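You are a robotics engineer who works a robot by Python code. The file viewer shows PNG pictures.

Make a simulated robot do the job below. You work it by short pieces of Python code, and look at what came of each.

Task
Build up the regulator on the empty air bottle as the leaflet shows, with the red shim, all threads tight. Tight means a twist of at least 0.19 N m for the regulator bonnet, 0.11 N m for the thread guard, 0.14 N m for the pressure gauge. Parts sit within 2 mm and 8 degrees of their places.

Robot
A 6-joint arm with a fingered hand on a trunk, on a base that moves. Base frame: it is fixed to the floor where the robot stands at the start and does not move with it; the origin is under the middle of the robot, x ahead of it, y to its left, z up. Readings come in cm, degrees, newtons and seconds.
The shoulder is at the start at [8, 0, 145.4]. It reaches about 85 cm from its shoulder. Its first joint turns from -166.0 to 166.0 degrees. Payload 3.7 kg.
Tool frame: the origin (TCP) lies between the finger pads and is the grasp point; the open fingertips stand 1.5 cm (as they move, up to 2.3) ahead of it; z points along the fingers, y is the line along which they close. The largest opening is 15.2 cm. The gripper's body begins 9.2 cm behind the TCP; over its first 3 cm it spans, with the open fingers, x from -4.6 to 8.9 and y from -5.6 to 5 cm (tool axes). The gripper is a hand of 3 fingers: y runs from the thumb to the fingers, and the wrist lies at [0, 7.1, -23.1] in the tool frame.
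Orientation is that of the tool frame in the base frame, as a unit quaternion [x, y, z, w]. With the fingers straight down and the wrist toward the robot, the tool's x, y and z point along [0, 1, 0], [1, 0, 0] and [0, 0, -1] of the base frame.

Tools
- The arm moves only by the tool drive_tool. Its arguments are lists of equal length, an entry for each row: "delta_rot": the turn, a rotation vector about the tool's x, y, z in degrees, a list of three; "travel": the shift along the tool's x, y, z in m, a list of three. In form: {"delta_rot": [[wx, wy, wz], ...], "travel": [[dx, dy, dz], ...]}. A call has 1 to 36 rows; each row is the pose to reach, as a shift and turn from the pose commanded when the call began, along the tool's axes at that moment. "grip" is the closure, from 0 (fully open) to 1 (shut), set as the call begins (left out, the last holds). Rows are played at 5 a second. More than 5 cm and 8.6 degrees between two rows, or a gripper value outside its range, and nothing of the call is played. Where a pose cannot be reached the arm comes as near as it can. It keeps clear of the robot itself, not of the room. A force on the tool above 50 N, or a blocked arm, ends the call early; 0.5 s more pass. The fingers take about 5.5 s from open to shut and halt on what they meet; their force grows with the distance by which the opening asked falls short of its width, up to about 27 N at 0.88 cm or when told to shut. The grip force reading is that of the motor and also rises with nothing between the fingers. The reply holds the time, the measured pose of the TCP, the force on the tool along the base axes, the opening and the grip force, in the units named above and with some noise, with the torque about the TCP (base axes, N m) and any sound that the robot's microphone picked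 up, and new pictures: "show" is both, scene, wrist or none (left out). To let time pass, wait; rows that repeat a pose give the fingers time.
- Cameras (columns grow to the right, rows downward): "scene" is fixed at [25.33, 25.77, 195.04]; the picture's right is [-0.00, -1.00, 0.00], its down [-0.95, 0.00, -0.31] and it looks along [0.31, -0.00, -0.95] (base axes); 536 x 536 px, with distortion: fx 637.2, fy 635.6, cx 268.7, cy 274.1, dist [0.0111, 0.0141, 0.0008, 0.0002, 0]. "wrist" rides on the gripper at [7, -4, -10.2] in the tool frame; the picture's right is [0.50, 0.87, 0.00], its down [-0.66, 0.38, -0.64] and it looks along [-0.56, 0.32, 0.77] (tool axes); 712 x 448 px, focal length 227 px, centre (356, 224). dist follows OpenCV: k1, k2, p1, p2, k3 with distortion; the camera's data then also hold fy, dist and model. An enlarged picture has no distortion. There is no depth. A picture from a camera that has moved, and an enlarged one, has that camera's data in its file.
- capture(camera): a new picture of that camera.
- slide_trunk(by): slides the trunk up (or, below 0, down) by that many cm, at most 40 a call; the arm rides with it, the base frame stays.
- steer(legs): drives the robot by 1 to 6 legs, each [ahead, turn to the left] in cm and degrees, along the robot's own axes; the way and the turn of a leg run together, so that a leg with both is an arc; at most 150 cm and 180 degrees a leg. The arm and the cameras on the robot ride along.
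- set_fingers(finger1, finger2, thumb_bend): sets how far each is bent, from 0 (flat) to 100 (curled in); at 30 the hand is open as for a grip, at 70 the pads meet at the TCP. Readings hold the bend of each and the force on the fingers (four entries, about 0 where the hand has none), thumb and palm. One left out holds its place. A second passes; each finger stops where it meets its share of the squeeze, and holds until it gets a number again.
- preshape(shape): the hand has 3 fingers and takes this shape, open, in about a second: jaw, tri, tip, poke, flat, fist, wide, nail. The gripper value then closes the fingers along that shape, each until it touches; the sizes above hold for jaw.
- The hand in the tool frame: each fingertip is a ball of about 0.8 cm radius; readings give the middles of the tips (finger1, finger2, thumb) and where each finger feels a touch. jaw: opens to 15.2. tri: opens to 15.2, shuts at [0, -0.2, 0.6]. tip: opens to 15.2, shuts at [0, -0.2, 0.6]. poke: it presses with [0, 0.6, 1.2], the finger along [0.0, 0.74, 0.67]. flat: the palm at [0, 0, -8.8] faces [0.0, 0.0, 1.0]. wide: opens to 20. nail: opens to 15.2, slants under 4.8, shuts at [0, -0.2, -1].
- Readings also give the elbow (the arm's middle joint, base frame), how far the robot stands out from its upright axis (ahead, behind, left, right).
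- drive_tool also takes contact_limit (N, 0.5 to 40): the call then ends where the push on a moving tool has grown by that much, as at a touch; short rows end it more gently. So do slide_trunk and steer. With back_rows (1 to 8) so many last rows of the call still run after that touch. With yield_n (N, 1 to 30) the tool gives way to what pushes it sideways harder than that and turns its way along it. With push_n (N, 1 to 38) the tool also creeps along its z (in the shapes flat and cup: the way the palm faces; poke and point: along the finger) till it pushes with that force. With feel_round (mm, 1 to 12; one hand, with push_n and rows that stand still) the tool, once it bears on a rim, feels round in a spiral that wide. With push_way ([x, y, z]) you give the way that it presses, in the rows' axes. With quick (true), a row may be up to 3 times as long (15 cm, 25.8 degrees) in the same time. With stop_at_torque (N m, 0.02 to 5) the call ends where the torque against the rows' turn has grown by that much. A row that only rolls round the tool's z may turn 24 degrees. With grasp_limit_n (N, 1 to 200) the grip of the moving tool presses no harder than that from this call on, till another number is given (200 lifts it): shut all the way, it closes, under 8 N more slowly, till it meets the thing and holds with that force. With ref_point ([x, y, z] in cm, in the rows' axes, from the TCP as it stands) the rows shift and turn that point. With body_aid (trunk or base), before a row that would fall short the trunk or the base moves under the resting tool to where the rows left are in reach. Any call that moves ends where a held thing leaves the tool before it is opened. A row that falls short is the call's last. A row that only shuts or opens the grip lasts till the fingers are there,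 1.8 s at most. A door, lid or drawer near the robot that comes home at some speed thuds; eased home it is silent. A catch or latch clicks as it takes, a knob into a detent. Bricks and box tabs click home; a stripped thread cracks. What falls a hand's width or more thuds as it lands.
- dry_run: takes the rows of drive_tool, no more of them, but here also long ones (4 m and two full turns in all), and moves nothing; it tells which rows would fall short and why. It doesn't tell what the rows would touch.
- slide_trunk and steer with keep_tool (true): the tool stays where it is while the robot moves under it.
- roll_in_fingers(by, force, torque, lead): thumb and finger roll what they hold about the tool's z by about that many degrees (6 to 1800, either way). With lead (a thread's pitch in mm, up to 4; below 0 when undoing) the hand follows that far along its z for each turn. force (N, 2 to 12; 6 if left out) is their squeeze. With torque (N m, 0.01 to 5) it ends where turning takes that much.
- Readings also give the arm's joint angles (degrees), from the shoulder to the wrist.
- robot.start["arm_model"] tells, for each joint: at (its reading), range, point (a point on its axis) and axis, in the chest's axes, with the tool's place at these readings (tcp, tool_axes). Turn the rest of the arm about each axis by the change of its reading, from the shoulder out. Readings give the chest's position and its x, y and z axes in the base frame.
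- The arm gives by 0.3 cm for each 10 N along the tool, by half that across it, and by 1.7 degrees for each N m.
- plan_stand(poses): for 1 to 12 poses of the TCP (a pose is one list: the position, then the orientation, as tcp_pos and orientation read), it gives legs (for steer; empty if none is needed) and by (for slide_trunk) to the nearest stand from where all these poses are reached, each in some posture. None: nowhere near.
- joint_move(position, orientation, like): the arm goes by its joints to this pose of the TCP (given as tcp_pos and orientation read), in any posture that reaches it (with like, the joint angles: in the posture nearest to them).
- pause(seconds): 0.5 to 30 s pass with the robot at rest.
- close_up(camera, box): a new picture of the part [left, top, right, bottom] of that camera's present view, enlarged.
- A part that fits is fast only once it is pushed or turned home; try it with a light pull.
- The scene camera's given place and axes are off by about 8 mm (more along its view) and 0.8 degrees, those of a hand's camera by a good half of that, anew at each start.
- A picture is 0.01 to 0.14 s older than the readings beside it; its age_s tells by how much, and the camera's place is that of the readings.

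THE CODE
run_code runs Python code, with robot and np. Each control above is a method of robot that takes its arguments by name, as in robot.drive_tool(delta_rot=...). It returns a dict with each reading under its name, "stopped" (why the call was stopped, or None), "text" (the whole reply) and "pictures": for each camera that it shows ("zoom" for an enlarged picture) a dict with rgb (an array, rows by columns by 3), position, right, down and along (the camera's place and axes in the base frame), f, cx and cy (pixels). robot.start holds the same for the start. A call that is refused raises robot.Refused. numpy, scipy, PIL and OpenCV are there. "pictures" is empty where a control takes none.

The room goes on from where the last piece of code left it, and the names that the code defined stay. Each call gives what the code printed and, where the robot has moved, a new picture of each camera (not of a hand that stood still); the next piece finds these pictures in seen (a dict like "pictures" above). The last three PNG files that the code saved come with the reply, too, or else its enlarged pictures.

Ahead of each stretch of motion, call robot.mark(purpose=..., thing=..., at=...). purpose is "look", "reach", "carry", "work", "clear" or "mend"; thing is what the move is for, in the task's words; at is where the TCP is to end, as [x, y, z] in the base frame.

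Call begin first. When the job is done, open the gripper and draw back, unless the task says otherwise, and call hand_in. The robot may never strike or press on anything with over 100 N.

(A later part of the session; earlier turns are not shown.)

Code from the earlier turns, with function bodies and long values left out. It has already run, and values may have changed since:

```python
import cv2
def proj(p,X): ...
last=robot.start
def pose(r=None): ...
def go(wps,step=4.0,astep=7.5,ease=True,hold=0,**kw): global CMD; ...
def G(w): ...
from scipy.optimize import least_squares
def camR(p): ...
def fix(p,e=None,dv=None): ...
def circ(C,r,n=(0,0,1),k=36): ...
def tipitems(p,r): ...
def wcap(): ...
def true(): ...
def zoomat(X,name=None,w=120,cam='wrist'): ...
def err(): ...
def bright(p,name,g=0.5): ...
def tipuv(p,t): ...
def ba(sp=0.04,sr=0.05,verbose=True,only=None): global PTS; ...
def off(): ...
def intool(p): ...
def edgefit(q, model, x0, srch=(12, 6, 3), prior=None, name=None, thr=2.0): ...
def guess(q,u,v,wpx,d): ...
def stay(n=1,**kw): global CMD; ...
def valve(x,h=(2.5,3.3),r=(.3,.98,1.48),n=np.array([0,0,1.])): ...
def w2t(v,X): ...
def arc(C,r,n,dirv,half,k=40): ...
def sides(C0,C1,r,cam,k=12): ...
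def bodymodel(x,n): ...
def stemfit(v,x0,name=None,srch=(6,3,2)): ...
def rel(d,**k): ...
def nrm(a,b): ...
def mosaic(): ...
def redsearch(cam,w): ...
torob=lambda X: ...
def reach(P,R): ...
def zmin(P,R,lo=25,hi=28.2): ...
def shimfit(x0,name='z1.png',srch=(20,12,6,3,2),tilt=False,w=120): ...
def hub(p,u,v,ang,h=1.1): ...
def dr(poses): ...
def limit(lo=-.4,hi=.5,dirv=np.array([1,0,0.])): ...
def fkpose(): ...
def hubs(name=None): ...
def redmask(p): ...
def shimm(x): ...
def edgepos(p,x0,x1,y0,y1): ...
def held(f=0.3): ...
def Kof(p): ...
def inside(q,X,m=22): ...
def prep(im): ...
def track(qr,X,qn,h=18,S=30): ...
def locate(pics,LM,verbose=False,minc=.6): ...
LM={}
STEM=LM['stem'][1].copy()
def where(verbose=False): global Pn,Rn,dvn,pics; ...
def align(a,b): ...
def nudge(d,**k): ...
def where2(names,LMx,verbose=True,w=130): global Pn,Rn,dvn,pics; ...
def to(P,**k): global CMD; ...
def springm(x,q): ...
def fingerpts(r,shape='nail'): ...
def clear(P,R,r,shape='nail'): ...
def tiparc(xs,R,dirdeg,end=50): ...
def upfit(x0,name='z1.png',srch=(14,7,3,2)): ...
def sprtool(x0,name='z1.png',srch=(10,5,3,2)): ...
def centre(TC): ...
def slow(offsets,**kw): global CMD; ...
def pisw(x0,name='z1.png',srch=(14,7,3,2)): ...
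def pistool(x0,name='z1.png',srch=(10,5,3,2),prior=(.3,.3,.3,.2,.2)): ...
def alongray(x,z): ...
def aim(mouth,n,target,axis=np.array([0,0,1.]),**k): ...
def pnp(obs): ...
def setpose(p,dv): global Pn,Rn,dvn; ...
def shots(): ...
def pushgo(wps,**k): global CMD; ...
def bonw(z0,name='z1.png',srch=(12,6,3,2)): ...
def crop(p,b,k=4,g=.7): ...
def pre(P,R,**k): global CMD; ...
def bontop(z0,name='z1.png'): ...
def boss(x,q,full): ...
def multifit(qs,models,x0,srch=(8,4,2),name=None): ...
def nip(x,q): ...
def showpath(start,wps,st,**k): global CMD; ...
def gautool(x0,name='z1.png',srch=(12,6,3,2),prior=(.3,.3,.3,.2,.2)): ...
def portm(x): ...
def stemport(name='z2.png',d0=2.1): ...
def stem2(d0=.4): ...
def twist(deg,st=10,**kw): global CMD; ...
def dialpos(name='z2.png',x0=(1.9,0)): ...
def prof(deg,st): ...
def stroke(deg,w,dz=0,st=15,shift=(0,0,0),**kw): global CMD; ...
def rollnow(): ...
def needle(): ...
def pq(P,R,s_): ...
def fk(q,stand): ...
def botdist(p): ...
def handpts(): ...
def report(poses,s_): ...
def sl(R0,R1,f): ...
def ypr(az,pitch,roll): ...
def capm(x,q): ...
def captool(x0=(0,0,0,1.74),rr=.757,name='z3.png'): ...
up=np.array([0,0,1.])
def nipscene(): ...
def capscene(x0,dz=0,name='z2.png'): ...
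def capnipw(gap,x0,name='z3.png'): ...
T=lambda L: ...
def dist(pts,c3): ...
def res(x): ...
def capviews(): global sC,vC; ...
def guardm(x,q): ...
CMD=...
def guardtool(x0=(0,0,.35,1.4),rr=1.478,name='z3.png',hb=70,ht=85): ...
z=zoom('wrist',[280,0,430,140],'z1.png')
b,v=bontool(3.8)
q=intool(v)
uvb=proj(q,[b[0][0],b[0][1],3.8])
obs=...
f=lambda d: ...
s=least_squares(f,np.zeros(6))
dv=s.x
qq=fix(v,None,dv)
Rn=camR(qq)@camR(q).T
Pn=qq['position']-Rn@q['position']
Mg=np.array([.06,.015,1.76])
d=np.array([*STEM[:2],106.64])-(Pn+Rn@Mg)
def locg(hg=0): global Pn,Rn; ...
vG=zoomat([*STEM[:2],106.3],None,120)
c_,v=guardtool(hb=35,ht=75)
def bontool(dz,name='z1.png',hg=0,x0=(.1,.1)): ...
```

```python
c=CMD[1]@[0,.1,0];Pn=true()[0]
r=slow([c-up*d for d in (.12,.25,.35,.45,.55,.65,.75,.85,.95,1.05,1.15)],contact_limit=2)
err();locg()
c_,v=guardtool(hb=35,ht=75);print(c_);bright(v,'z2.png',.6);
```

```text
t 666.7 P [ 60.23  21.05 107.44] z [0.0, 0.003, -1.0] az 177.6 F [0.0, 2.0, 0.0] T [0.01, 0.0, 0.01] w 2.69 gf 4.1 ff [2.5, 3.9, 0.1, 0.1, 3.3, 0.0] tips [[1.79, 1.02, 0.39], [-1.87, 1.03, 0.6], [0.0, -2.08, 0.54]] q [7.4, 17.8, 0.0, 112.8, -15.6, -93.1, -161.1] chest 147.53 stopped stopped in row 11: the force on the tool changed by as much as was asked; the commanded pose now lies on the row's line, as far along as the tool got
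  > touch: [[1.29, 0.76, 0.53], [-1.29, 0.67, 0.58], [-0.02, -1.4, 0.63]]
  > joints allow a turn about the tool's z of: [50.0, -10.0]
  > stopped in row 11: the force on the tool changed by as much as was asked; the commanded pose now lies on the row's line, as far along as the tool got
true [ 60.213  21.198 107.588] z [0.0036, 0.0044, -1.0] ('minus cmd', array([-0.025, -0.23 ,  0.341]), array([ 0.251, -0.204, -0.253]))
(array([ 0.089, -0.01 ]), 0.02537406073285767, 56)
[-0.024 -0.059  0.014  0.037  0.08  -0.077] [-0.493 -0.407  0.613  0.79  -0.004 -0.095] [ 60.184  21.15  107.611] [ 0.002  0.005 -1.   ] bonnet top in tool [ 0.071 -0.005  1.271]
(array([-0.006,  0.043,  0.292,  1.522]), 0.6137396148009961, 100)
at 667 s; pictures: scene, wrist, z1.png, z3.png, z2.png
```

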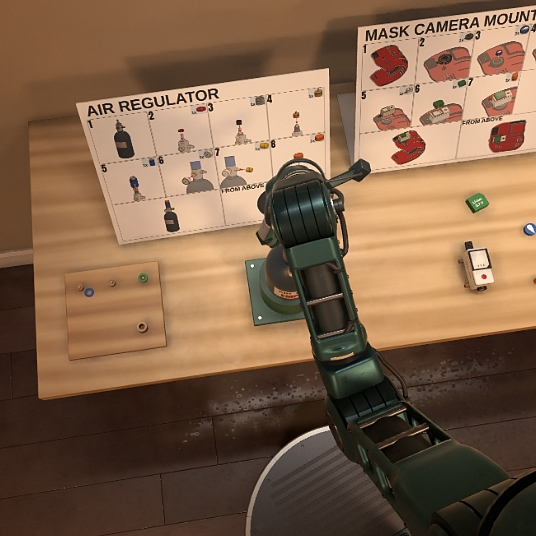

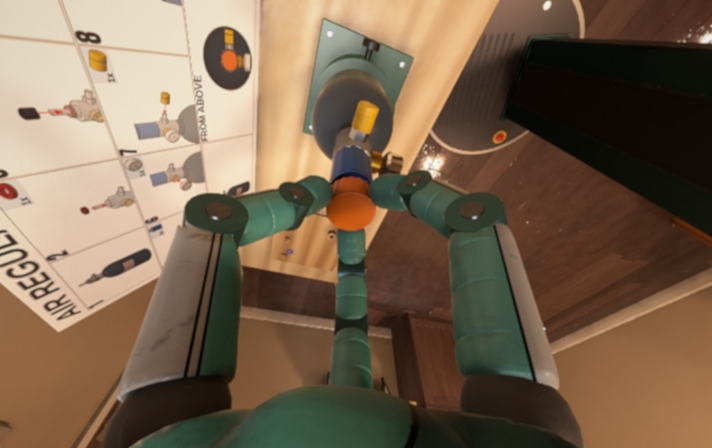

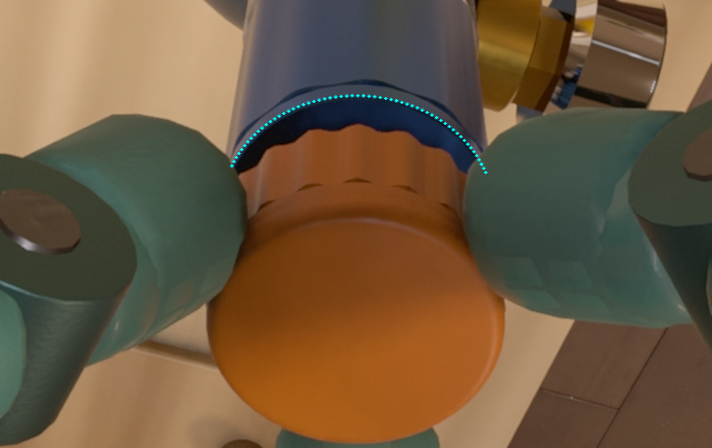

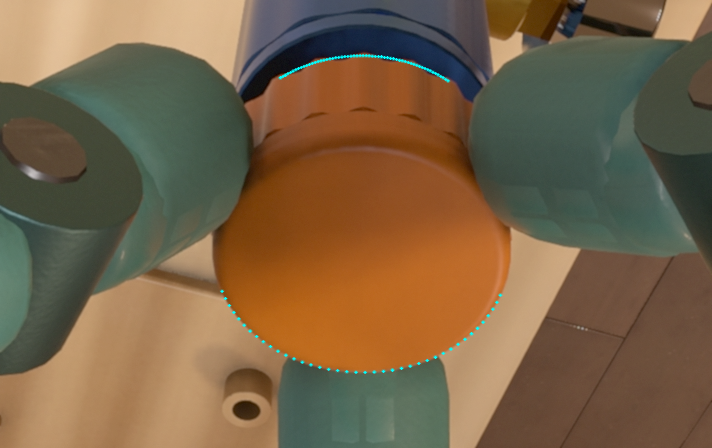

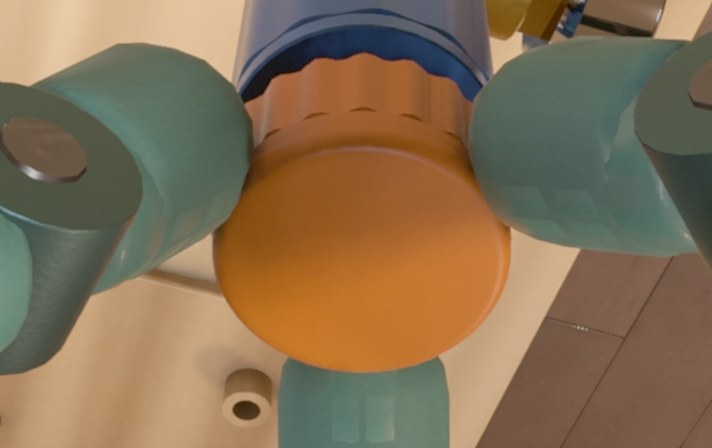

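```python
robot.mark(purpose='work',thing='thread guard',at=[STEM[0],STEM[1],106.7])
def aznow():
    R=pose()[1];return float(np.degrees(np.arctan2(R[1,1],R[0,1]))%360)
def gapw(name='z1.png'):
    # height of guard top, from its far rim, on the known axis; camera placed by the blue rim
    P,R=true();v=zoomat([*STEM[:2],106.2],None,130);q=intool(v);n=R.T@up;bright(v,'z2.png',.6)
    return v
Pg=true()[0]
twist(48,st=8,push_n=2.5);print(aznow());locg()
c_,v=guardtool(hb=35,ht=75);print(c_);bright(v,'z2.png',.6);
```

```text
t 668.4 P [ 60.3   21.21 107.39] z [0.004, 0.001, -1.0] az 129.6 F [-0.2, 0.8, 1.7] T [0.0, -0.01, 0.0] w 2.79 gf 5.0 ff [3.0, 4.4, 0.0, 0.0, 3.7, 0.0] tips [[1.75, 1.04, 0.6], [-1.87, 1.03, 0.6], [0.01, -2.2, 0.43]] q [2.1, 24.2, 0.0, 101.8, -42.0, -110.0, -122.2] chest 147.53 stopped None
  > touch: [[1.36, 0.69, 0.47], [-1.21, 0.8, 0.48], [-0.02, -1.38, 0.57]]
  > joints allow a turn about the tool's z of: [10.0, -60.0]
ahead,left,up 0.04994175517492231 0.06052339252962067 -0.16583150847131378 [ 0.002  0.003 -1.   ]
129.62347767057105
(array([ 0.05 , -0.012]), 0.5410885193888518, 53)
[ 0.003 -0.093 -0.135  0.105  0.031  0.024] [-0.211  0.593  0.423 -0.177 -0.074 -0.146] [ 60.247  21.192 107.299] [ 0.002  0.005 -1.   ] bonnet top in tool [ 0.118 -0.048  0.958]
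(array([0.016, 0.048, 0.142, 1.495]), 0.7140225840039034, 100)
at 668 s; pictures: scene, wrist, z1.png, z3.png, z2.png
```

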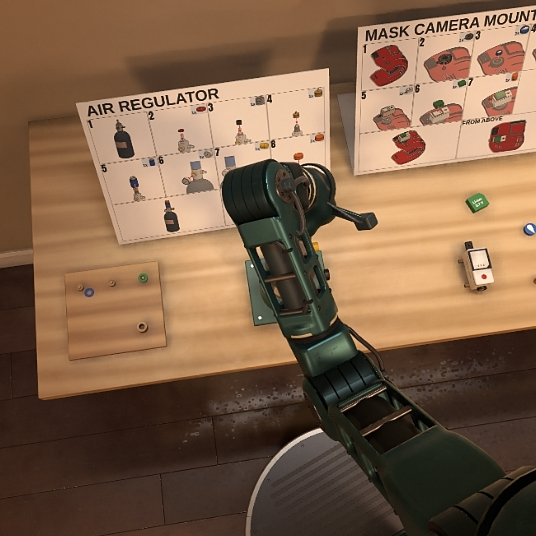

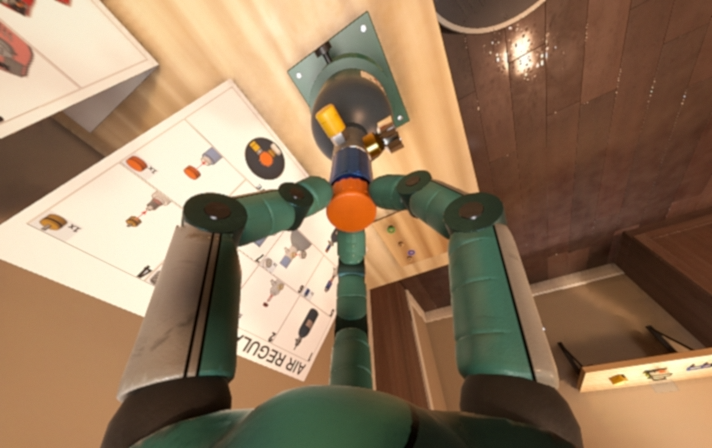

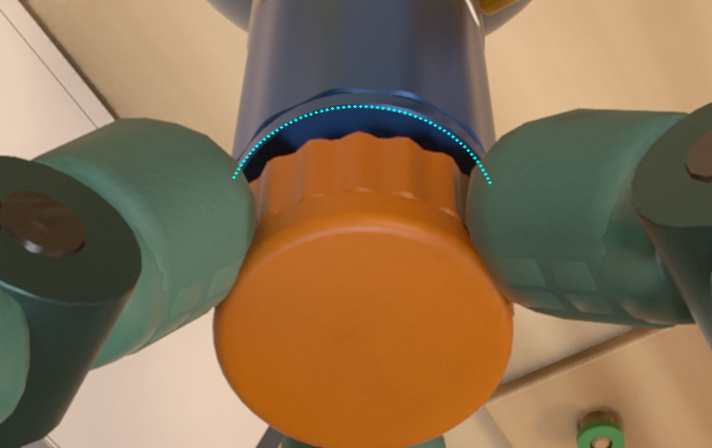

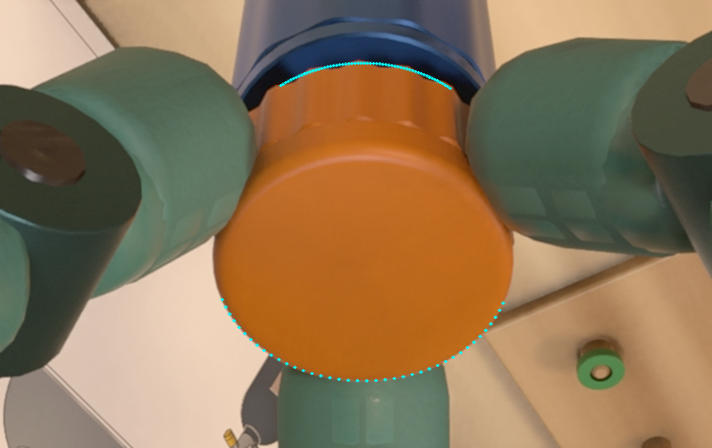

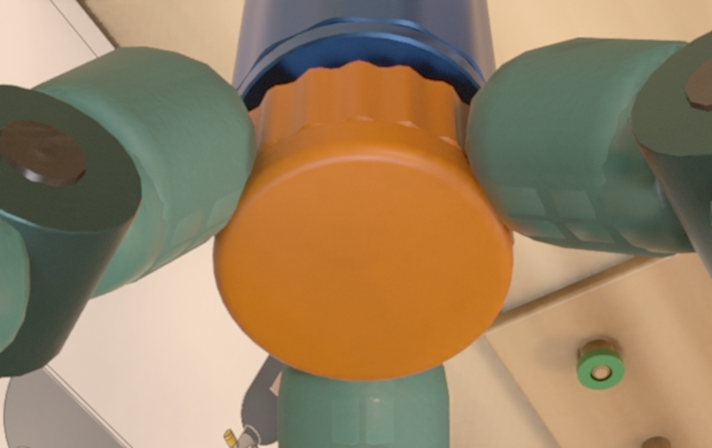

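```python
def gh(x0=None,name='z1.png'):
    P,R=true();v=zoomat(P+R@[0,0,1.1],None,120);q=intool(v);n=R.T@up;zb=P[2]-105.34
    im=q['rgb'].astype(float);mk=((im[...,0]>1.7*im[...,1])&(im[...,1]>1.6*im[...,2])&(im[...,0]>40)).astype(np.uint8)
    k,lab,stt,_=cv2.connectedComponentsWithStats(cv2.morphologyEx(mk,cv2.MORPH_OPEN,np.ones((5,5))));i=lab[250,360];x,y,w,h,_=stt[i]
    def m(x):
        c=np.array([x[0],x[1],zb]);d=q['position']-c
        return [arc(c+n*(x[2]-.05),1.438,n,-d,70,50),arc(c,1.474,n,d,45,40)]
    H=HH
    def r0(xy):
        uv=proj(q,circ(np.array([*xy,zb])+n*(H-.05),1.438,n,200));return [(uv[:,0].min()+uv[:,0].max())/2-(x+w/2),uv[:,1].max()-(y+h)]
    xy=least_squares(r0,[0,0]).x if 250<w<340 else [0,0]
    return edgefit(q,m,[*xy,H],srch=(5,3,2),name=name)
HH=1.95
print(gh(name='z3.png'))
for i in range(3):
    r=stroke(aznow()-181,4.0,dz=.1 if i==0 else -.08,st=18)
    if r['stopped']: break
    print(gh())
    r=stroke(52,2.5,dz=.1,st=13,grasp_limit_n=6,stop_at_torque=.1)
    g=gh();HH=g[0][2];print(g)
    if r['stopped']: break
```

```text
(array([0.055, 0.024, 1.985]), 0.22227890119183397, 90)
t 670.7 P [ 60.21  21.21 107.24] z [0.001, 0.007, -1.0] az 181.6 F [-0.3, 0.1, 0.1] T [-0.01, -0.01, 0.05] w 3.88 gf 0.0 ff [0.1, 0.0, 0.0, 0.0, 0.0, 0.0] tips [[2.45, 1.42, 0.65], [-2.47, 1.39, 0.72], [0.02, -2.85, 0.6]] q [8.2, 17.3, 0.0, 113.0, -12.7, -92.0, -164.4] chest 147.53 stopped None
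  > joints allow a turn about the tool's z of: [60.0, 0.0]
(array([ 0.149, -0.114,  1.957]), 0.24330332043451286, 90)
t 672.7 P [ 60.29  21.21 107.04] z [0.001, 0.003, -1.0] az 129.2 F [1.0, 0.0, 0.7] T [0.03, 0.01, 0.01] w 2.71 gf 5.7 ff [4.4, 4.5, 0.0, 0.1, 4.9, 0.1] tips [[1.86, 0.99, 0.43], [-1.82, 1.02, 0.59], [0.0, -2.0, 0.63]] q [2.0, 24.1, 0.0, 101.3, -42.1, -110.0, -121.4] chest 147.53 stopped None
  > touch: [[1.24, 0.82, 0.49], [-1.12, 0.82, 0.51], [-0.05, -1.37, 0.39]]
  > joints allow a turn about the tool's z of: [10.0, -60.0]
(array([ 0.052, -0.001,  1.946]), 0.2585142608405788, 90)
t 675.0 P [ 60.2   21.07 107.12] z [0.001, -0.001, -1.0] az 181.6 F [0.2, -0.1, -0.1] T [0.0, 0.03, 0.0] w 3.91 gf 0.2 ff [0.0, 0.0, 0.0, 0.0, 0.1, 0.0] tips [[2.38, 1.36, 0.62], [-2.53, 1.38, 0.69], [-0.02, -2.86, 0.6]] q [8.2, 17.3, 0.0, 112.9, -13.0, -91.9, -164.5] chest 147.53 stopped None
  > joints allow a turn about the tool's z of: [60.0, 0.0]
(array([ 0.049, -0.103,  1.908]), 0.2658092007768062, 90)
t 677.1 P [ 60.12  21.06 107.02] z [0.007, 0.009, -1.0] az 129.2 F [-1.8, 1.3, 0.5] T [0.0, 0.01, 0.03] w 2.58 gf 3.0 ff [2.8, 3.8, 0.0, 0.0, 2.9, 0.0] tips [[1.68, 1.04, 0.67], [-1.76, 0.95, 0.65], [-0.12, -2.1, 0.59]] q [2.2, 23.9, 0.0, 101.7, -41.7, -109.8, -121.3] chest 147.5 stopped None
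  > touch: [[1.07, 0.7, 0.45], [-1.29, 0.71, 0.47], [-0.18, -1.49, 0.61]]
  > joints allow a turn about the tool's z of: [10.0, -60.0]
(array([ 0.051, -0.073,  1.934]), 0.31458274357087546, 90)
t 679.4 P [ 60.15  21.01 107.07] z [0.001, 0.001, -1.0] az 181.1 F [0.1, 0.0, -0.9] T [-0.02, -0.03, -0.02] w 3.83 gf 0.0 ff [0.0, 0.1, 0.0, 0.0, 0.0, 0.1] tips [[2.33, 1.36, 0.58], [-2.61, 1.45, 0.66], [0.06, -2.8, 0.53]] q [8.1, 17.2, 0.0, 112.9, -13.3, -91.9, -164.0] chest 147.57 stopped None
  > joints allow a turn about the tool's z of: [60.0, -10.0]
(array([ 0.01 , -0.104,  1.96 ]), 0.28744527420487676, 90)
t 681.5 P [ 60.    21.18 106.92] z [0.002, 0.007, -1.0] az 129.0 F [-0.3, 0.6, -0.2] T [-0.01, 0.04, -0.01] w 2.74 gf 4.8 ff [3.3, 3.7, 0.1, 0.0, 3.5, 0.0] tips [[1.7, 0.99, 0.44], [-1.78, 1.03, 0.57], [-0.02, -2.06, 0.58]] q [2.1, 24.0, 0.0, 101.4, -41.9, -110.0, -121.2] chest 147.57 stopped None
  > touch: [[1.19, 0.54, 0.49], [-1.16, 0.69, 0.44], [0.09, -1.56, 0.54]]
  > joints allow a turn about the tool's z of: [10.0, -60.0]
(array([ 0.049, -0.075,  1.932]), 0.2795725283335649, 90)
at 681 s; pictures: scene, wrist, z3.png, z1.png
```

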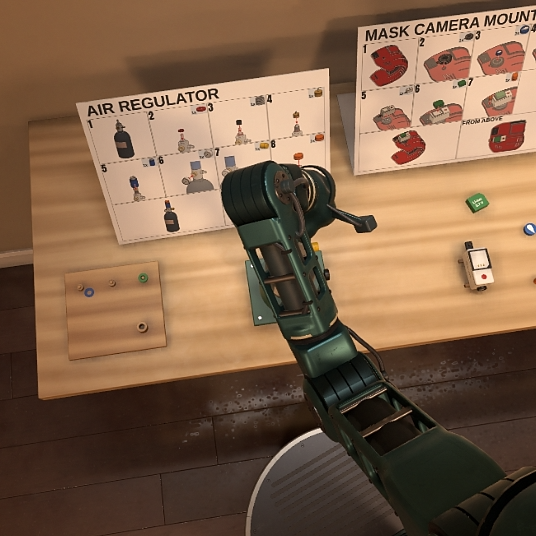

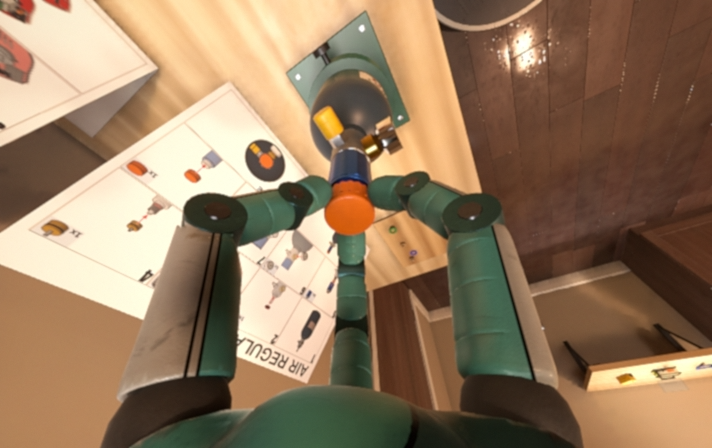

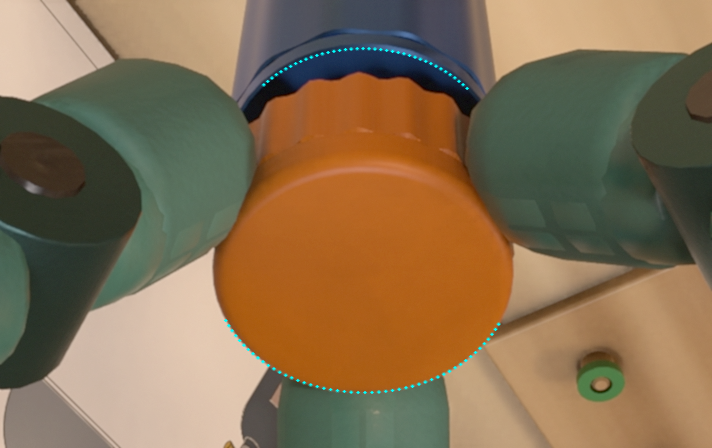

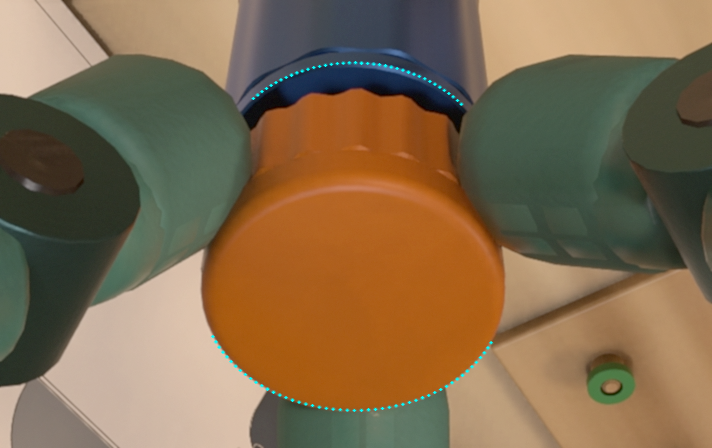

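```python
def zz(): return (true()[0][2]+last['tcp_pos'][2]+.1)/2
for i in range(3):
    dz=float(np.clip(zz()-(105.34+HH-.05),-.35,.1))-max(0,last['force'][2])*.03
    r=stroke(aznow()-181,4.0,dz=dz,st=18,shift=(.06,0,0) if i==0 else (0,0,0))
    if r['stopped']: break
    print(gh(name='z3.png'))
    r=stroke(52,2.4,st=11,grasp_limit_n=7,stop_at_torque=.1,push_n=3)
    g=gh();HH=g[0][2];print(g)
    if r['stopped']: break
```

```text
t 683.8 P [ 60.38  21.08 107.21] z [0.001, 0.004, -1.0] az 181.1 F [-0.1, -0.8, -0.2] T [0.02, 0.03, 0.0] w 4.16 gf 0.0 ff [0.1, 0.0, 0.0, 0.1, 0.0, 0.0] tips [[2.35, 1.36, 0.59], [-2.41, 1.42, 0.63], [-0.03, -2.8, 0.57]] q [8.2, 17.4, 0.0, 112.8, -13.0, -91.9, -164.0] chest 147.57 stopped None
  > joints allow a turn about the tool's z of: [60.0, -10.0]
(array([0.05 , 0.063, 1.962]), 0.2544249374046581, 90)
t 687.2 P [ 60.33  21.12 106.9 ] z [0.007, 0.009, -1.0] az 128.5 F [-0.7, 0.7, 1.9] T [0.06, -0.05, 0.01] w 3.06 gf 7.3 ff [4.3, 6.1, 0.0, 0.0, 3.2, 0.0] tips [[1.79, 1.05, 0.58], [-1.78, 1.05, 0.53], [0.01, -1.93, 0.43]] q [2.1, 24.0, 0.0, 101.0, -42.0, -109.8, -120.5] chest 147.54 stopped None
  > touch: [[1.2, 0.76, 0.39], [-1.2, 0.78, 0.51], [0.05, -1.4, 0.33]]
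  > joints allow a turn about the tool's z of: [10.0, -60.0]
(array([0.035, 0.055, 1.917]), 0.21345853505383272, 90)
t 689.5 P [ 60.33  20.99 106.88] z [0.003, 0.003, -1.0] az 181.6 F [-0.4, 1.0, -0.6] T [0.01, 0.01, 0.03] w 4.0 gf 0.0 ff [0.1, 0.1, 0.0, 0.0, 0.1, 0.1] tips [[2.47, 1.44, 0.68], [-2.48, 1.41, 0.67], [-0.01, -2.83, 0.64]] q [8.2, 17.2, 0.0, 112.5, -12.8, -91.3, -164.5] chest 147.47 stopped None
  > joints allow a turn about the tool's z of: [60.0, 0.0]
(array([0.033, 0.073, 1.893]), 0.2780170884681222, 90)
t 692.5 P [ 60.24  21.1  106.76] z [0.001, 0.009, -1.0] az 129.3 F [-1.5, 1.6, 2.7] T [0.01, 0.01, 0.04] w 3.05 gf 7.0 ff [5.3, 5.8, 0.0, 0.0, 3.7, 0.0] tips [[1.64, 1.01, 0.5], [-1.74, 1.1, 0.49], [0.0, -2.11, 0.38]] q [2.3, 23.9, 0.0, 100.9, -41.5, -109.4, -121.0] chest 147.5 stopped None
  > touch: [[1.28, 0.59, 0.45], [-1.19, 0.68, 0.52], [-0.02, -1.36, 0.44]]
  > joints allow a turn about the tool's z of: [10.0, -60.0]
(array([ 0.128, -0.029,  1.855]), 0.40964646081900835, 89)
t 694.8 P [ 60.49  21.14 107.01] z [0.001, -0.001, -1.0] az 181.3 F [0.3, -0.9, 0.3] T [0.01, -0.01, -0.02] w 3.98 gf 0.1 ff [0.0, 0.0, 0.0, 0.0, 0.0, 0.1] tips [[2.44, 1.33, 0.64], [-2.39, 1.37, 0.61], [-0.03, -2.88, 0.56]] q [8.2, 17.4, 0.0, 112.3, -13.1, -91.4, -164.2] chest 147.58 stopped None
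  > joints allow a turn about the tool's z of: [60.0, 0.0]
(array([-0.012,  0.173,  1.907]), 0.2567668342335775, 90)
t 697.9 P [ 60.18  21.18 106.85] z [0.006, 0.008, -1.0] az 128.9 F [-1.6, 1.0, 2.1] T [0.03, 0.0, 0.02] w 3.02 gf 6.6 ff [6.2, 5.9, 0.0, 0.0, 2.2, 0.1] tips [[1.73, 0.99, 0.56], [-1.85, 0.97, 0.58], [-0.01, -2.04, 0.43]] q [2.3, 23.9, 0.0, 100.9, -41.8, -109.5, -120.7] chest 147.54 stopped None
  > touch: [[1.23, 0.81, 0.49], [-1.24, 0.79, 0.53], [-0.01, -1.26, 0.38]]
  > joints allow a turn about the tool's z of: [10.0, -60.0]
(array([0.086, 0.052, 1.859]), 0.29500965966600284, 88)
at 698 s; pictures: scene, wrist, z3.png, z1.png
```

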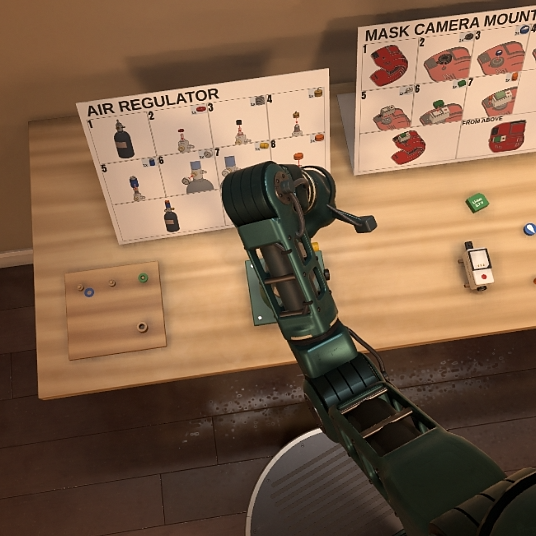

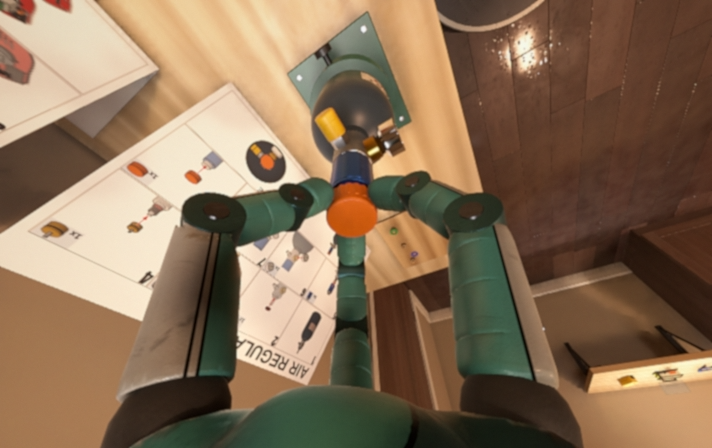

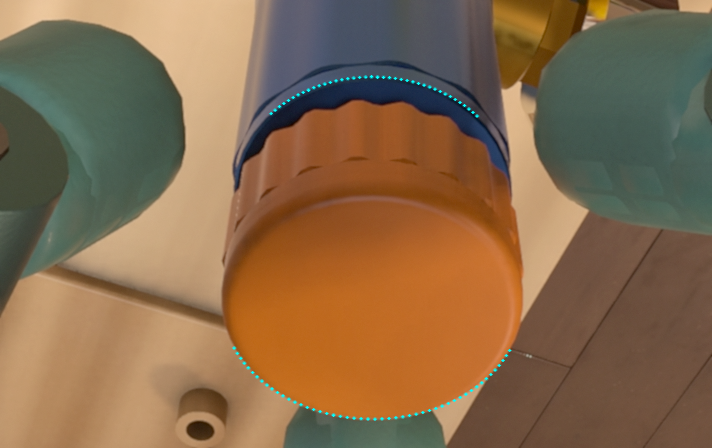

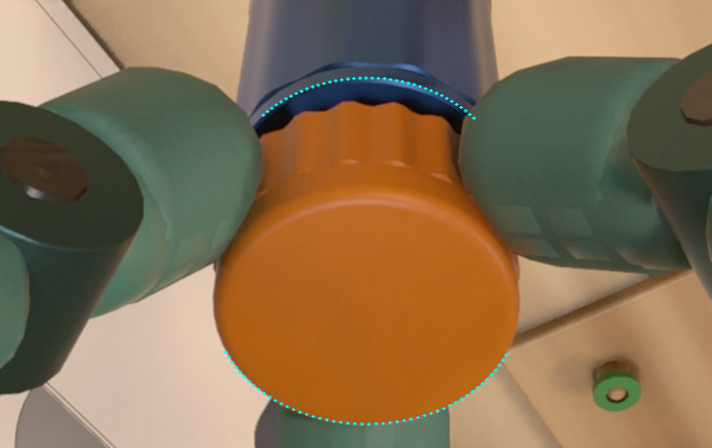

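```python
def gh(name='z1.png'):
    P,R=true();v=zoomat(P+R@[0,0,.9],None,120);q=intool(v);n=R.T@up;zb=P[2]-105.34
    im=q['rgb'].astype(float);mk=((im[...,0]>1.7*im[...,1])&(im[...,1]>1.6*im[...,2])&(im[...,0]>40)).astype(np.uint8)
    k,lab,stt,_=cv2.connectedComponentsWithStats(cv2.morphologyEx(mk,cv2.MORPH_OPEN,np.ones((5,5))));i=lab[250,360];x,y,w,h,_=stt[i]
    def m(x):
        c=np.array([x[0],x[1],x[3]]);d=q['position']-c
        return [arc(c+n*(x[2]-.05),1.438,n,-d,82,60),arc(c,1.474,n,d,45,40)]
    H=HH
    def r0(xy):
        uv=proj(q,circ(np.array([*xy,zb])+n*(H-.05),1.438,n,200));return [(uv[:,0].min()+uv[:,0].max())/2-(x+w/2),uv[:,1].max()-(y+h)]
    xy=least_squares(r0,[0,0]).x if 250<w<340 else [0,0]
    return edgefit(q,m,[*xy,H,zb],srch=(5,3,2),name=name)
print(gh())
def gstrokes(n,shift0=(0,0,0)):
    global HH
    for i in range(n):
        dz=float(np.clip(zz()-(105.34+HH-.12),-.3,.08))*.8-max(0,last['force'][2]-1)*.03
        r=stroke(aznow()-181,4.0,dz=dz,st=18,shift=shift0 if i==0 else (0,0,0))
        if r['stopped']: break
        r=stroke(53,2.4,dz=.04,st=13,grasp_limit_n=6,stop_at_torque=.09)
        g=gh();HH=g[0][2];print('H',g)
        if r['stopped']: break
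gstrokes(6,(-.07,.04,0))
```

```text
(array([-0.029,  0.114,  1.968,  1.713]), 0.23063000553024804, 99)
t 700.2 P [ 60.24  21.12 106.86] z [-0.0, 0.006, -1.0] az 181.5 F [0.6, 0.7, 0.9] T [0.02, 0.0, 0.0] w 3.91 gf 0.1 ff [0.0, 0.0, 0.0, 0.0, 0.1, 0.1] tips [[2.43, 1.44, 0.62], [-2.45, 1.46, 0.51], [-0.02, -2.87, 0.61]] q [8.3, 17.1, 0.0, 112.4, -12.7, -91.2, -164.2] chest 147.48 stopped None
  > joints allow a turn about the tool's z of: [60.0, 0.0]
t 702.5 P [ 60.23  21.22 106.75] z [0.004, 0.006, -1.0] az 128.3 F [-0.7, -0.9, 0.6] T [0.01, 0.02, 0.02] w 2.78 gf 4.2 ff [2.7, 3.0, 0.1, 0.1, 2.9, 0.1] tips [[1.81, 1.02, 0.51], [-1.83, 1.06, 0.58], [0.06, -2.11, 0.5]] q [2.2, 23.9, 0.0, 101.1, -41.9, -109.9, -120.3] chest 147.48 stopped None
  > touch: [[1.22, 0.68, 0.48], [-1.3, 0.62, 0.48], [-0.02, -1.42, 0.56]]
  > joints allow a turn about the tool's z of: [10.0, -60.0]
H (array([-0.044,  0.075,  1.956,  1.77 ]), 0.2380527536855384, 100)
t 704.8 P [ 60.32  21.08 107.11] z [-0.003, -0.0, -1.0] az 181.0 F [0.1, -0.4, -0.4] T [0.02, 0.01, -0.03] w 4.03 gf 0.0 ff [0.0, 0.1, 0.0, 0.0, 0.1, 0.0] tips [[2.44, 1.42, 0.66], [-2.39, 1.35, 0.66], [0.04, -2.87, 0.6]] q [8.0, 17.4, 0.0, 112.5, -13.3, -91.8, -164.0] chest 147.48 stopped None
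  > joints allow a turn about the tool's z of: [60.0, -10.0]
t 707.3 P [ 60.28  21.23 107.03] z [-0.003, 0.009, -1.0] az 127.8 F [-1.1, -0.2, 0.0] T [0.0, 0.03, -0.01] w 2.81 gf 3.8 ff [3.5, 3.9, 0.0, 0.0, 2.6, 0.0] tips [[1.87, 0.99, 0.52], [-1.78, 0.97, 0.63], [-0.01, -2.1, 0.53]] q [2.2, 24.4, 0.0, 100.8, -42.0, -110.6, -120.5] chest 147.48 stopped None
  > touch: [[1.28, 0.74, 0.51], [-1.22, 0.63, 0.43], [-0.04, -1.39, 0.38]]
  > joints allow a turn about the tool's z of: [10.0, -60.0]
H (array([-0.015,  0.009,  2.145,  2.173]), 0.23821202542192474, 100)
t 709.6 P [ 60.41  21.12 107.29] z [0.003, 0.0, -1.0] az 181.5 F [0.2, 0.0, -0.4] T [0.01, -0.01, 0.01] w 3.99 gf 0.1 ff [0.0, 0.0, 0.0, 0.0, 0.0, 0.0] tips [[2.36, 1.37, 0.52], [-2.34, 1.46, 0.67], [-0.03, -2.79, 0.63]] q [8.0, 17.5, 0.0, 112.7, -13.2, -91.8, -164.3] chest 147.48 stopped None
  > joints allow a turn about the tool's z of: [60.0, 0.0]
t 712.5 P [ 60.3   21.12 107.15] z [0.004, 0.006, -1.0] az 128.2 F [0.3, 2.7, -0.3] T [0.0, -0.01, 0.03] w 2.8 gf 5.8 ff [3.6, 5.4, 0.0, 0.1, 3.1, 0.0] tips [[1.8, 1.09, 0.48], [-1.7, 0.97, 0.56], [-0.07, -2.08, 0.5]] q [2.1, 24.4, 0.0, 101.0, -42.2, -110.4, -120.8] chest 147.41 stopped None
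  > touch: [[1.22, 0.72, 0.66], [-1.17, 0.74, 0.54], [0.05, -1.4, 0.64]]
  > joints allow a turn about the tool's z of: [10.0, -60.0]
H (array([0.069, 0.029, 2.9  , 3.113]), 0.25600734633178135, 61)
t 714.8 P [ 60.42  21.14 107.34] z [0.001, 0.001, -1.0] az 181.4 F [0.4, -0.6, 0.1] T [-0.01, 0.02, -0.02] w 4.16 gf 0.1 ff [0.0, 0.1, 0.1, 0.1, 0.0, 0.0] tips [[2.35, 1.38, 0.54], [-2.38, 1.46, 0.66], [0.06, -2.84, 0.57]] q [8.1, 17.7, 0.0, 112.7, -13.1, -92.1, -164.4] chest 147.46 stopped None
  > joints allow a turn about the tool's z of: [60.0, -10.0]
t 717.9 P [ 60.43  21.18 107.46] z [0.002, 0.005, -1.0] az 128.2 F [-1.2, 0.0, -0.2] T [-0.02, -0.01, 0.0] w 3.04 gf 5.7 ff [3.8, 3.5, 0.0, 0.0, 1.9, 0.0] tips [[1.82, 1.14, 0.57], [-1.86, 0.99, 0.6], [0.09, -2.06, 0.51]] q [2.1, 24.6, 0.0, 101.2, -42.3, -110.9, -121.1] chest 147.46 stopped None
  > touch: [[1.28, 0.77, 0.53], [-1.18, 0.88, 0.59], [0.13, -1.36, 0.55]]
  > joints allow a turn about the tool's z of: [0.0, -60.0]
H (array([ -0.039,   0.206, -29.583, -29.159]), 0.18140348128987438, 68)
t 720.8 P [ 60.28  21.18 107.3 ] z [0.001, 0.007, -1.0] az 180.8 F [1.0, 0.6, 1.6] T [0.0, 0.04, 0.01] w 4.13 gf 0.0 ff [0.0, 0.0, 0.0, 0.0, 0.0, 0.1] tips [[2.46, 1.44, 0.55], [-2.44, 1.39, 0.62], [0.06, -2.84, 0.66]] q [8.1, 17.7, 0.0, 112.8, -13.2, -92.2, -163.8] chest 147.46 stopped None
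  > joints allow a turn about the tool's z of: [60.0, -10.0]
t 723.3 P [ 60.26  21.05 107.23] z [0.004, 0.001, -1.0] az 127.8 F [-0.1, -0.8, 0.4] T [-0.03, -0.01, 0.02] w 2.92 gf 6.1 ff [4.4, 4.2, 0.0, 0.0, 3.7, 0.0] tips [[1.88, 0.96, 0.49], [-1.81, 1.01, 0.52], [0.02, -1.94, 0.53]] q [2.1, 24.5, 0.0, 101.1, -42.5, -110.8, -120.6] chest 147.46 stopped None
  > touch: [[1.24, 0.71, 0.57], [-1.16, 0.82, 0.59], [-0.07, -1.4, 0.54]]
  > joints allow a turn about the tool's z of: [0.0, -60.0]
H (array([  -1.955,    0.969, -107.7  , -105.555]), 0.39128857305014386, 24)
t 725.6 P [ 60.3   21.11 107.18] z [-0.0, 0.003, -1.0] az 181.3 F [-0.4, -0.8, 0.3] T [0.02, 0.01, 0.0] w 3.93 gf 0.0 ff [0.0, 0.1, 0.0, 0.0, 0.0, 0.0] tips [[2.32, 1.38, 0.59], [-2.49, 1.47, 0.68], [0.05, -2.87, 0.6]] q [8.1, 17.5, 0.0, 112.7, -13.0, -92.0, -164.2] chest 147.46 stopped None
  > joints allow a turn about the tool's z of: [60.0, -10.0]
t 728.1 P [ 60.21  21.24 107.01] z [-0.0, 0.006, -1.0] az 127.9 F [-1.5, 0.9, 0.0] T [0.02, 0.01, 0.04] w 2.68 gf 4.8 ff [3.2, 3.7, 0.1, 0.0, 3.2, 0.0] tips [[1.79, 1.03, 0.58], [-1.68, 1.06, 0.62], [-0.01, -2.11, 0.62]] q [2.2, 24.4, 0.0, 101.0, -42.2, -110.6, -120.6] chest 147.46 stopped None
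  > touch: [[1.24, 0.8, 0.66], [-1.19, 0.64, 0.57], [0.01, -1.35, 0.61]]
  > joints allow a turn about the tool's z of: [10.0, -60.0]
H (array([ -20.711,   11.848, -321.172, -296.095]), 0.23438985971370618, 33)
at 728 s; pictures: scene, wrist, z1.png
```

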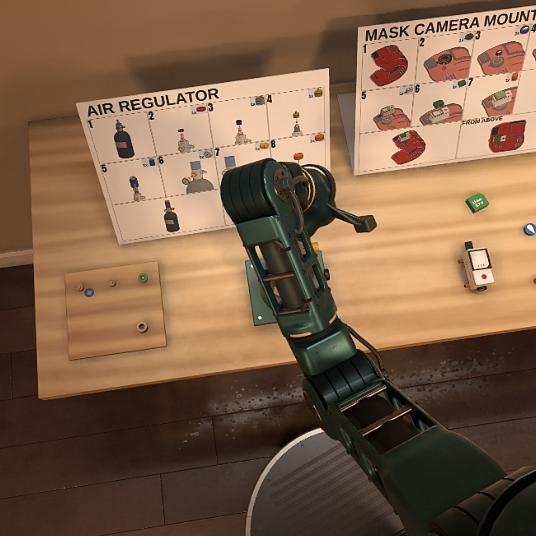

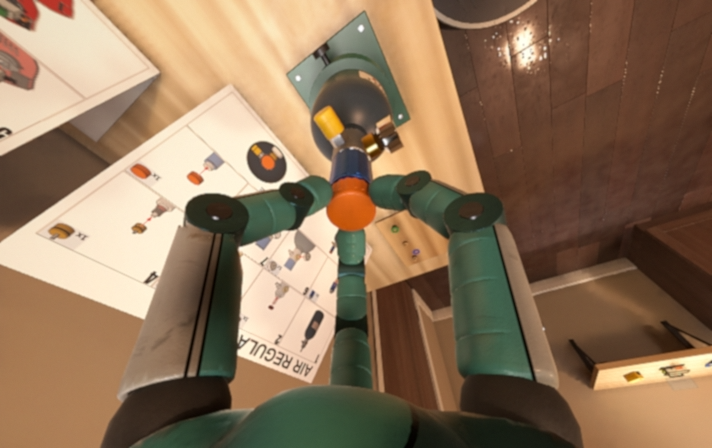

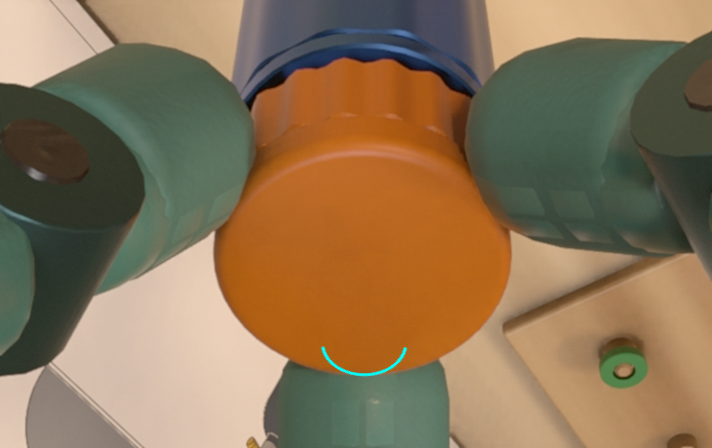

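```python
def gh(name='z1.png'):
    P,R=true();v=zoomat(P+R@[0,0,.9],None,120);q=intool(v);n=R.T@up;zb=zz()-105.34
    im=q['rgb'].astype(float);mk=((im[...,0]>1.7*im[...,1])&(im[...,1]>1.6*im[...,2])&(im[...,0]>40)).astype(np.uint8)
    k,lab,stt,_=cv2.connectedComponentsWithStats(cv2.morphologyEx(mk,cv2.MORPH_OPEN,np.ones((5,5))));i=lab[250,360];x,y,w,h,_=stt[i]
    def m(x):
        c=np.array([x[0],x[1],zb]);d=q['position']-c
        return [arc(c+n*(x[2]-.05),1.438,n,-d,70,50),arc(c,1.474,n,d,45,40)]
    H=HH
    def r0(xy):
        uv=proj(q,circ(np.array([*xy,zb])+n*(H-.05),1.438,n,200));return [(uv[:,0].min()+uv[:,0].max())/2-(x+w/2),uv[:,1].max()-(y+h)]
    xy=least_squares(r0,[0,0]).x if 250<w<340 else [0,0]
    bright(v,'z2.png',.6)
    return edgefit(q,m,[*xy,H],srch=(5,3,2),name=name)
HH=1.77;print(gh('z3.png'))
def gstrokes(n,shift0=(0,0,0)):
    global HH
    for i in range(n):
        dz=float(np.clip(zz()-(105.34+HH-.12),-.1,.15))*.7
        r=stroke(aznow()-181,4.0,dz=dz,st=18,shift=shift0 if i==0 else (0,0,0))
        if r['stopped']: break
        r=stroke(53,2.4,dz=.025,st=13,grasp_limit_n=8,stop_at_torque=.09)
        HH-=.02;g=gh();print('H',HH,g)
        if r['stopped'] or abs(g[0][2]-HH)>.12: break
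        HH=(HH+g[0][2])/2
gstrokes(6)
```

```text
(array([ 0.104, -0.009,  1.707]), 0.27004147928419464, 90)
t 730.4 P [ 60.25  21.25 106.96] z [0.003, 0.0, -1.0] az 181.3 F [-0.5, -0.4, -0.5] T [0.0, 0.02, -0.02] w 3.89 gf 0.0 ff [0.1, 0.0, 0.1, 0.0, 0.0, 0.0] tips [[2.4, 1.38, 0.64], [-2.46, 1.38, 0.64], [0.05, -2.84, 0.58]] q [7.9, 17.3, 0.0, 112.7, -13.4, -91.6, -164.0] chest 147.46 stopped None
  > joints allow a turn about the tool's z of: [60.0, -10.0]
t 732.5 P [ 60.27  21.06 107.12] z [0.003, 0.01, -1.0] az 128.2 F [-0.3, 1.3, -0.4] T [0.0, 0.0, 0.01] w 2.61 gf 7.5 ff [5.4, 5.8, 0.1, 0.0, 4.7, 0.0] tips [[1.82, 1.08, 0.46], [-1.77, 1.03, 0.6], [0.0, -2.0, 0.59]] q [2.2, 24.2, 0.0, 101.2, -42.0, -110.4, -120.6] chest 147.46 stopped None
  > touch: [[1.17, 0.72, 0.47], [-1.29, 0.74, 0.46], [-0.1, -1.35, 0.51]]
  > joints allow a turn about the tool's z of: [10.0, -60.0]
H 1.75 (array([0.089, 0.012, 1.704]), 0.25986507784368484, 90)
t 734.9 P [ 60.3   21.25 107.06] z [0.003, 0.009, -1.0] az 181.0 F [0.7, -0.1, 0.4] T [0.0, -0.01, -0.02] w 3.98 gf 0.1 ff [0.1, 0.0, 0.0, 0.1, 0.0, 0.1] tips [[2.42, 1.33, 0.57], [-2.5, 1.41, 0.58], [0.01, -2.75, 0.58]] q [8.3, 17.3, 0.0, 112.6, -12.8, -91.4, -163.9] chest 147.46 stopped None
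  > joints allow a turn about the tool's z of: [60.0, -10.0]
t 737.5 P [ 60.25  21.06 106.92] z [-0.0, 0.006, -1.0] az 127.7 F [-0.4, 2.5, 0.1] T [0.01, 0.01, 0.03] w 2.84 gf 7.7 ff [3.8, 6.2, 0.1, 0.0, 3.9, 0.0] tips [[1.75, 0.97, 0.53], [-1.79, 1.09, 0.56], [0.0, -1.94, 0.49]] q [2.2, 24.3, 0.0, 100.7, -42.3, -110.5, -120.3] chest 147.6 stopped None
  > touch: [[1.22, 0.77, 0.49], [-1.28, 0.72, 0.51], [-0.06, -1.4, 0.51]]
  > joints allow a turn about the tool's z of: [10.0, -60.0]
H 1.7070085925998497 (array([0.061, 0.024, 1.69 ]), 0.256829640760385, 90)
t 740.5 P [ 60.38  21.17 106.77] z [0.003, 0.003, -1.0] az 181.1 F [0.4, 0.4, -0.7] T [-0.01, 0.03, -0.01] w 3.87 gf 0.1 ff [0.0, 0.0, 0.0, 0.0, 0.0, 0.2] tips [[2.47, 1.43, 0.61], [-2.38, 1.39, 0.59], [0.04, -2.78, 0.52]] q [8.1, 17.0, 0.0, 112.3, -13.2, -91.0, -163.8] chest 147.6 stopped None
  > joints allow a turn about the tool's z of: [60.0, 0.0]
t 743.6 P [ 60.33  21.14 106.74] z [-0.001, 0.004, -1.0] az 128.2 F [-2.6, -0.8, -0.3] T [-0.02, 0.04, 0.02] w 2.6 gf 5.4 ff [4.3, 3.6, 0.0, 0.0, 3.4, 0.0] tips [[1.73, 0.92, 0.7], [-1.81, 1.04, 0.55], [0.04, -2.01, 0.58]] q [2.2, 24.1, 0.0, 100.5, -42.0, -109.9, -120.2] chest 147.46 stopped None
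  > touch: [[1.33, 0.88, 0.58], [-1.28, 0.72, 0.4], [0.12, -1.28, 0.54]]
  > joints allow a turn about the tool's z of: [10.0, -60.0]
H 1.6786227891188736 (array([0.08 , 0.057, 1.626]), 0.271166122136077, 89)
t 745.9 P [ 60.38  21.1  106.92] z [-0.0, 0.006, -1.0] az 181.3 F [-1.6, -0.2, -0.4] T [0.0, -0.01, 0.03] w 4.04 gf 0.1 ff [0.0, 0.0, 0.0, 0.0, 0.0, 0.1] tips [[2.37, 1.31, 0.52], [-2.29, 1.41, 0.63], [-0.03, -2.74, 0.61]] q [8.2, 17.3, 0.0, 112.4, -12.9, -91.4, -164.1] chest 147.46 stopped None
  > joints allow a turn about the tool's z of: [60.0, -10.0]
t 748.2 P [ 60.25  21.18 106.84] z [0.003, 0.01, -1.0] az 127.9 F [-0.4, 0.5, -0.7] T [0.04, -0.02, 0.04] w 2.77 gf 8.2 ff [5.2, 5.3, 0.1, 0.0, 5.0, 0.0] tips [[1.85, 0.96, 0.55], [-1.74, 0.96, 0.45], [0.04, -1.98, 0.5]] q [2.3, 24.3, 0.0, 100.7, -41.9, -110.2, -120.2] chest 147.46 stopped None
  > touch: [[1.25, 0.7, 0.39], [-1.22, 0.82, 0.55], [0.05, -1.39, 0.4]]
  > joints allow a turn about the tool's z of: [10.0, -60.0]
H 1.632101606661366 (array([0.132, 0.024, 1.619]), 0.2659851052737197, 90)
t 751.2 P [ 60.29  21.13 106.76] z [-0.003, 0.008, -1.0] az 181.3 F [0.7, 0.9, 0.3] T [-0.02, 0.0, -0.01] w 4.14 gf 0.0 ff [0.1, 0.0, 0.1, 0.1, 0.1, 0.0] tips [[2.41, 1.37, 0.58], [-2.4, 1.43, 0.66], [0.03, -2.84, 0.63]] q [8.3, 17.2, 0.0, 112.0, -12.7, -90.9, -164.0] chest 147.46 stopped None
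  > joints allow a turn about the tool's z of: [60.0, -10.0]
t 753.9 P [ 60.26  20.99 106.69] z [0.004, 0.006, -1.0] az 128.2 F [1.8, -0.2, 0.0] T [0.01, -0.06, 0.0] w 2.9 gf 8.1 ff [5.3, 5.8, 0.1, 0.1, 5.1, 0.0] tips [[1.83, 0.97, 0.55], [-1.76, 1.03, 0.43], [-0.06, -2.06, 0.49]] q [2.1, 24.0, 0.0, 100.7, -42.1, -109.9, -120.2] chest 147.52 stopped None
  > touch: [[1.34, 0.66, 0.52], [-1.26, 0.77, 0.43], [0.15, -1.38, 0.48]]
  > joints allow a turn about the tool's z of: [10.0, -60.0]
H 1.605414356264753 (array([0.091, 0.053, 1.593]), 0.2875887286856299, 89)
t 756.2 P [ 60.25  21.15 106.83] z [0.001, 0.004, -1.0] az 181.0 F [-0.3, 0.1, 0.5] T [-0.04, 0.02, 0.0] w 3.99 gf 0.0 ff [0.0, 0.1, 0.0, 0.1, 0.0, 0.0] tips [[2.46, 1.31, 0.63], [-2.42, 1.32, 0.5], [0.0, -2.77, 0.58]] q [8.2, 17.1, 0.0, 112.3, -13.0, -91.2, -163.8] chest 147.53 stopped None
  > joints allow a turn about the tool's z of: [60.0, -10.0]
t 758.5 P [ 60.3   21.21 106.76] z [0.001, 0.011, -1.0] az 127.8 F [-2.5, 0.7, 0.8] T [0.03, 0.0, 0.04] w 2.7 gf 8.0 ff [7.3, 6.1, 0.1, 0.1, 4.3, 0.0] tips [[1.82, 1.01, 0.51], [-1.87, 1.05, 0.6], [0.0, -1.95, 0.53]] q [2.4, 24.2, 0.0, 100.4, -41.8, -110.1, -120.0] chest 147.49 stopped None
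  > touch: [[1.16, 0.76, 0.49], [-1.17, 0.79, 0.45], [-0.03, -1.39, 0.4]]
  > joints allow a turn about the tool's z of: [10.0, -60.0]
H 1.5794173224007388 (array([0.099, 0.027, 1.575]), 0.29019262899458753, 89)
at 759 s; pictures: scene, wrist, z3.png, z2.png, z1.png
```

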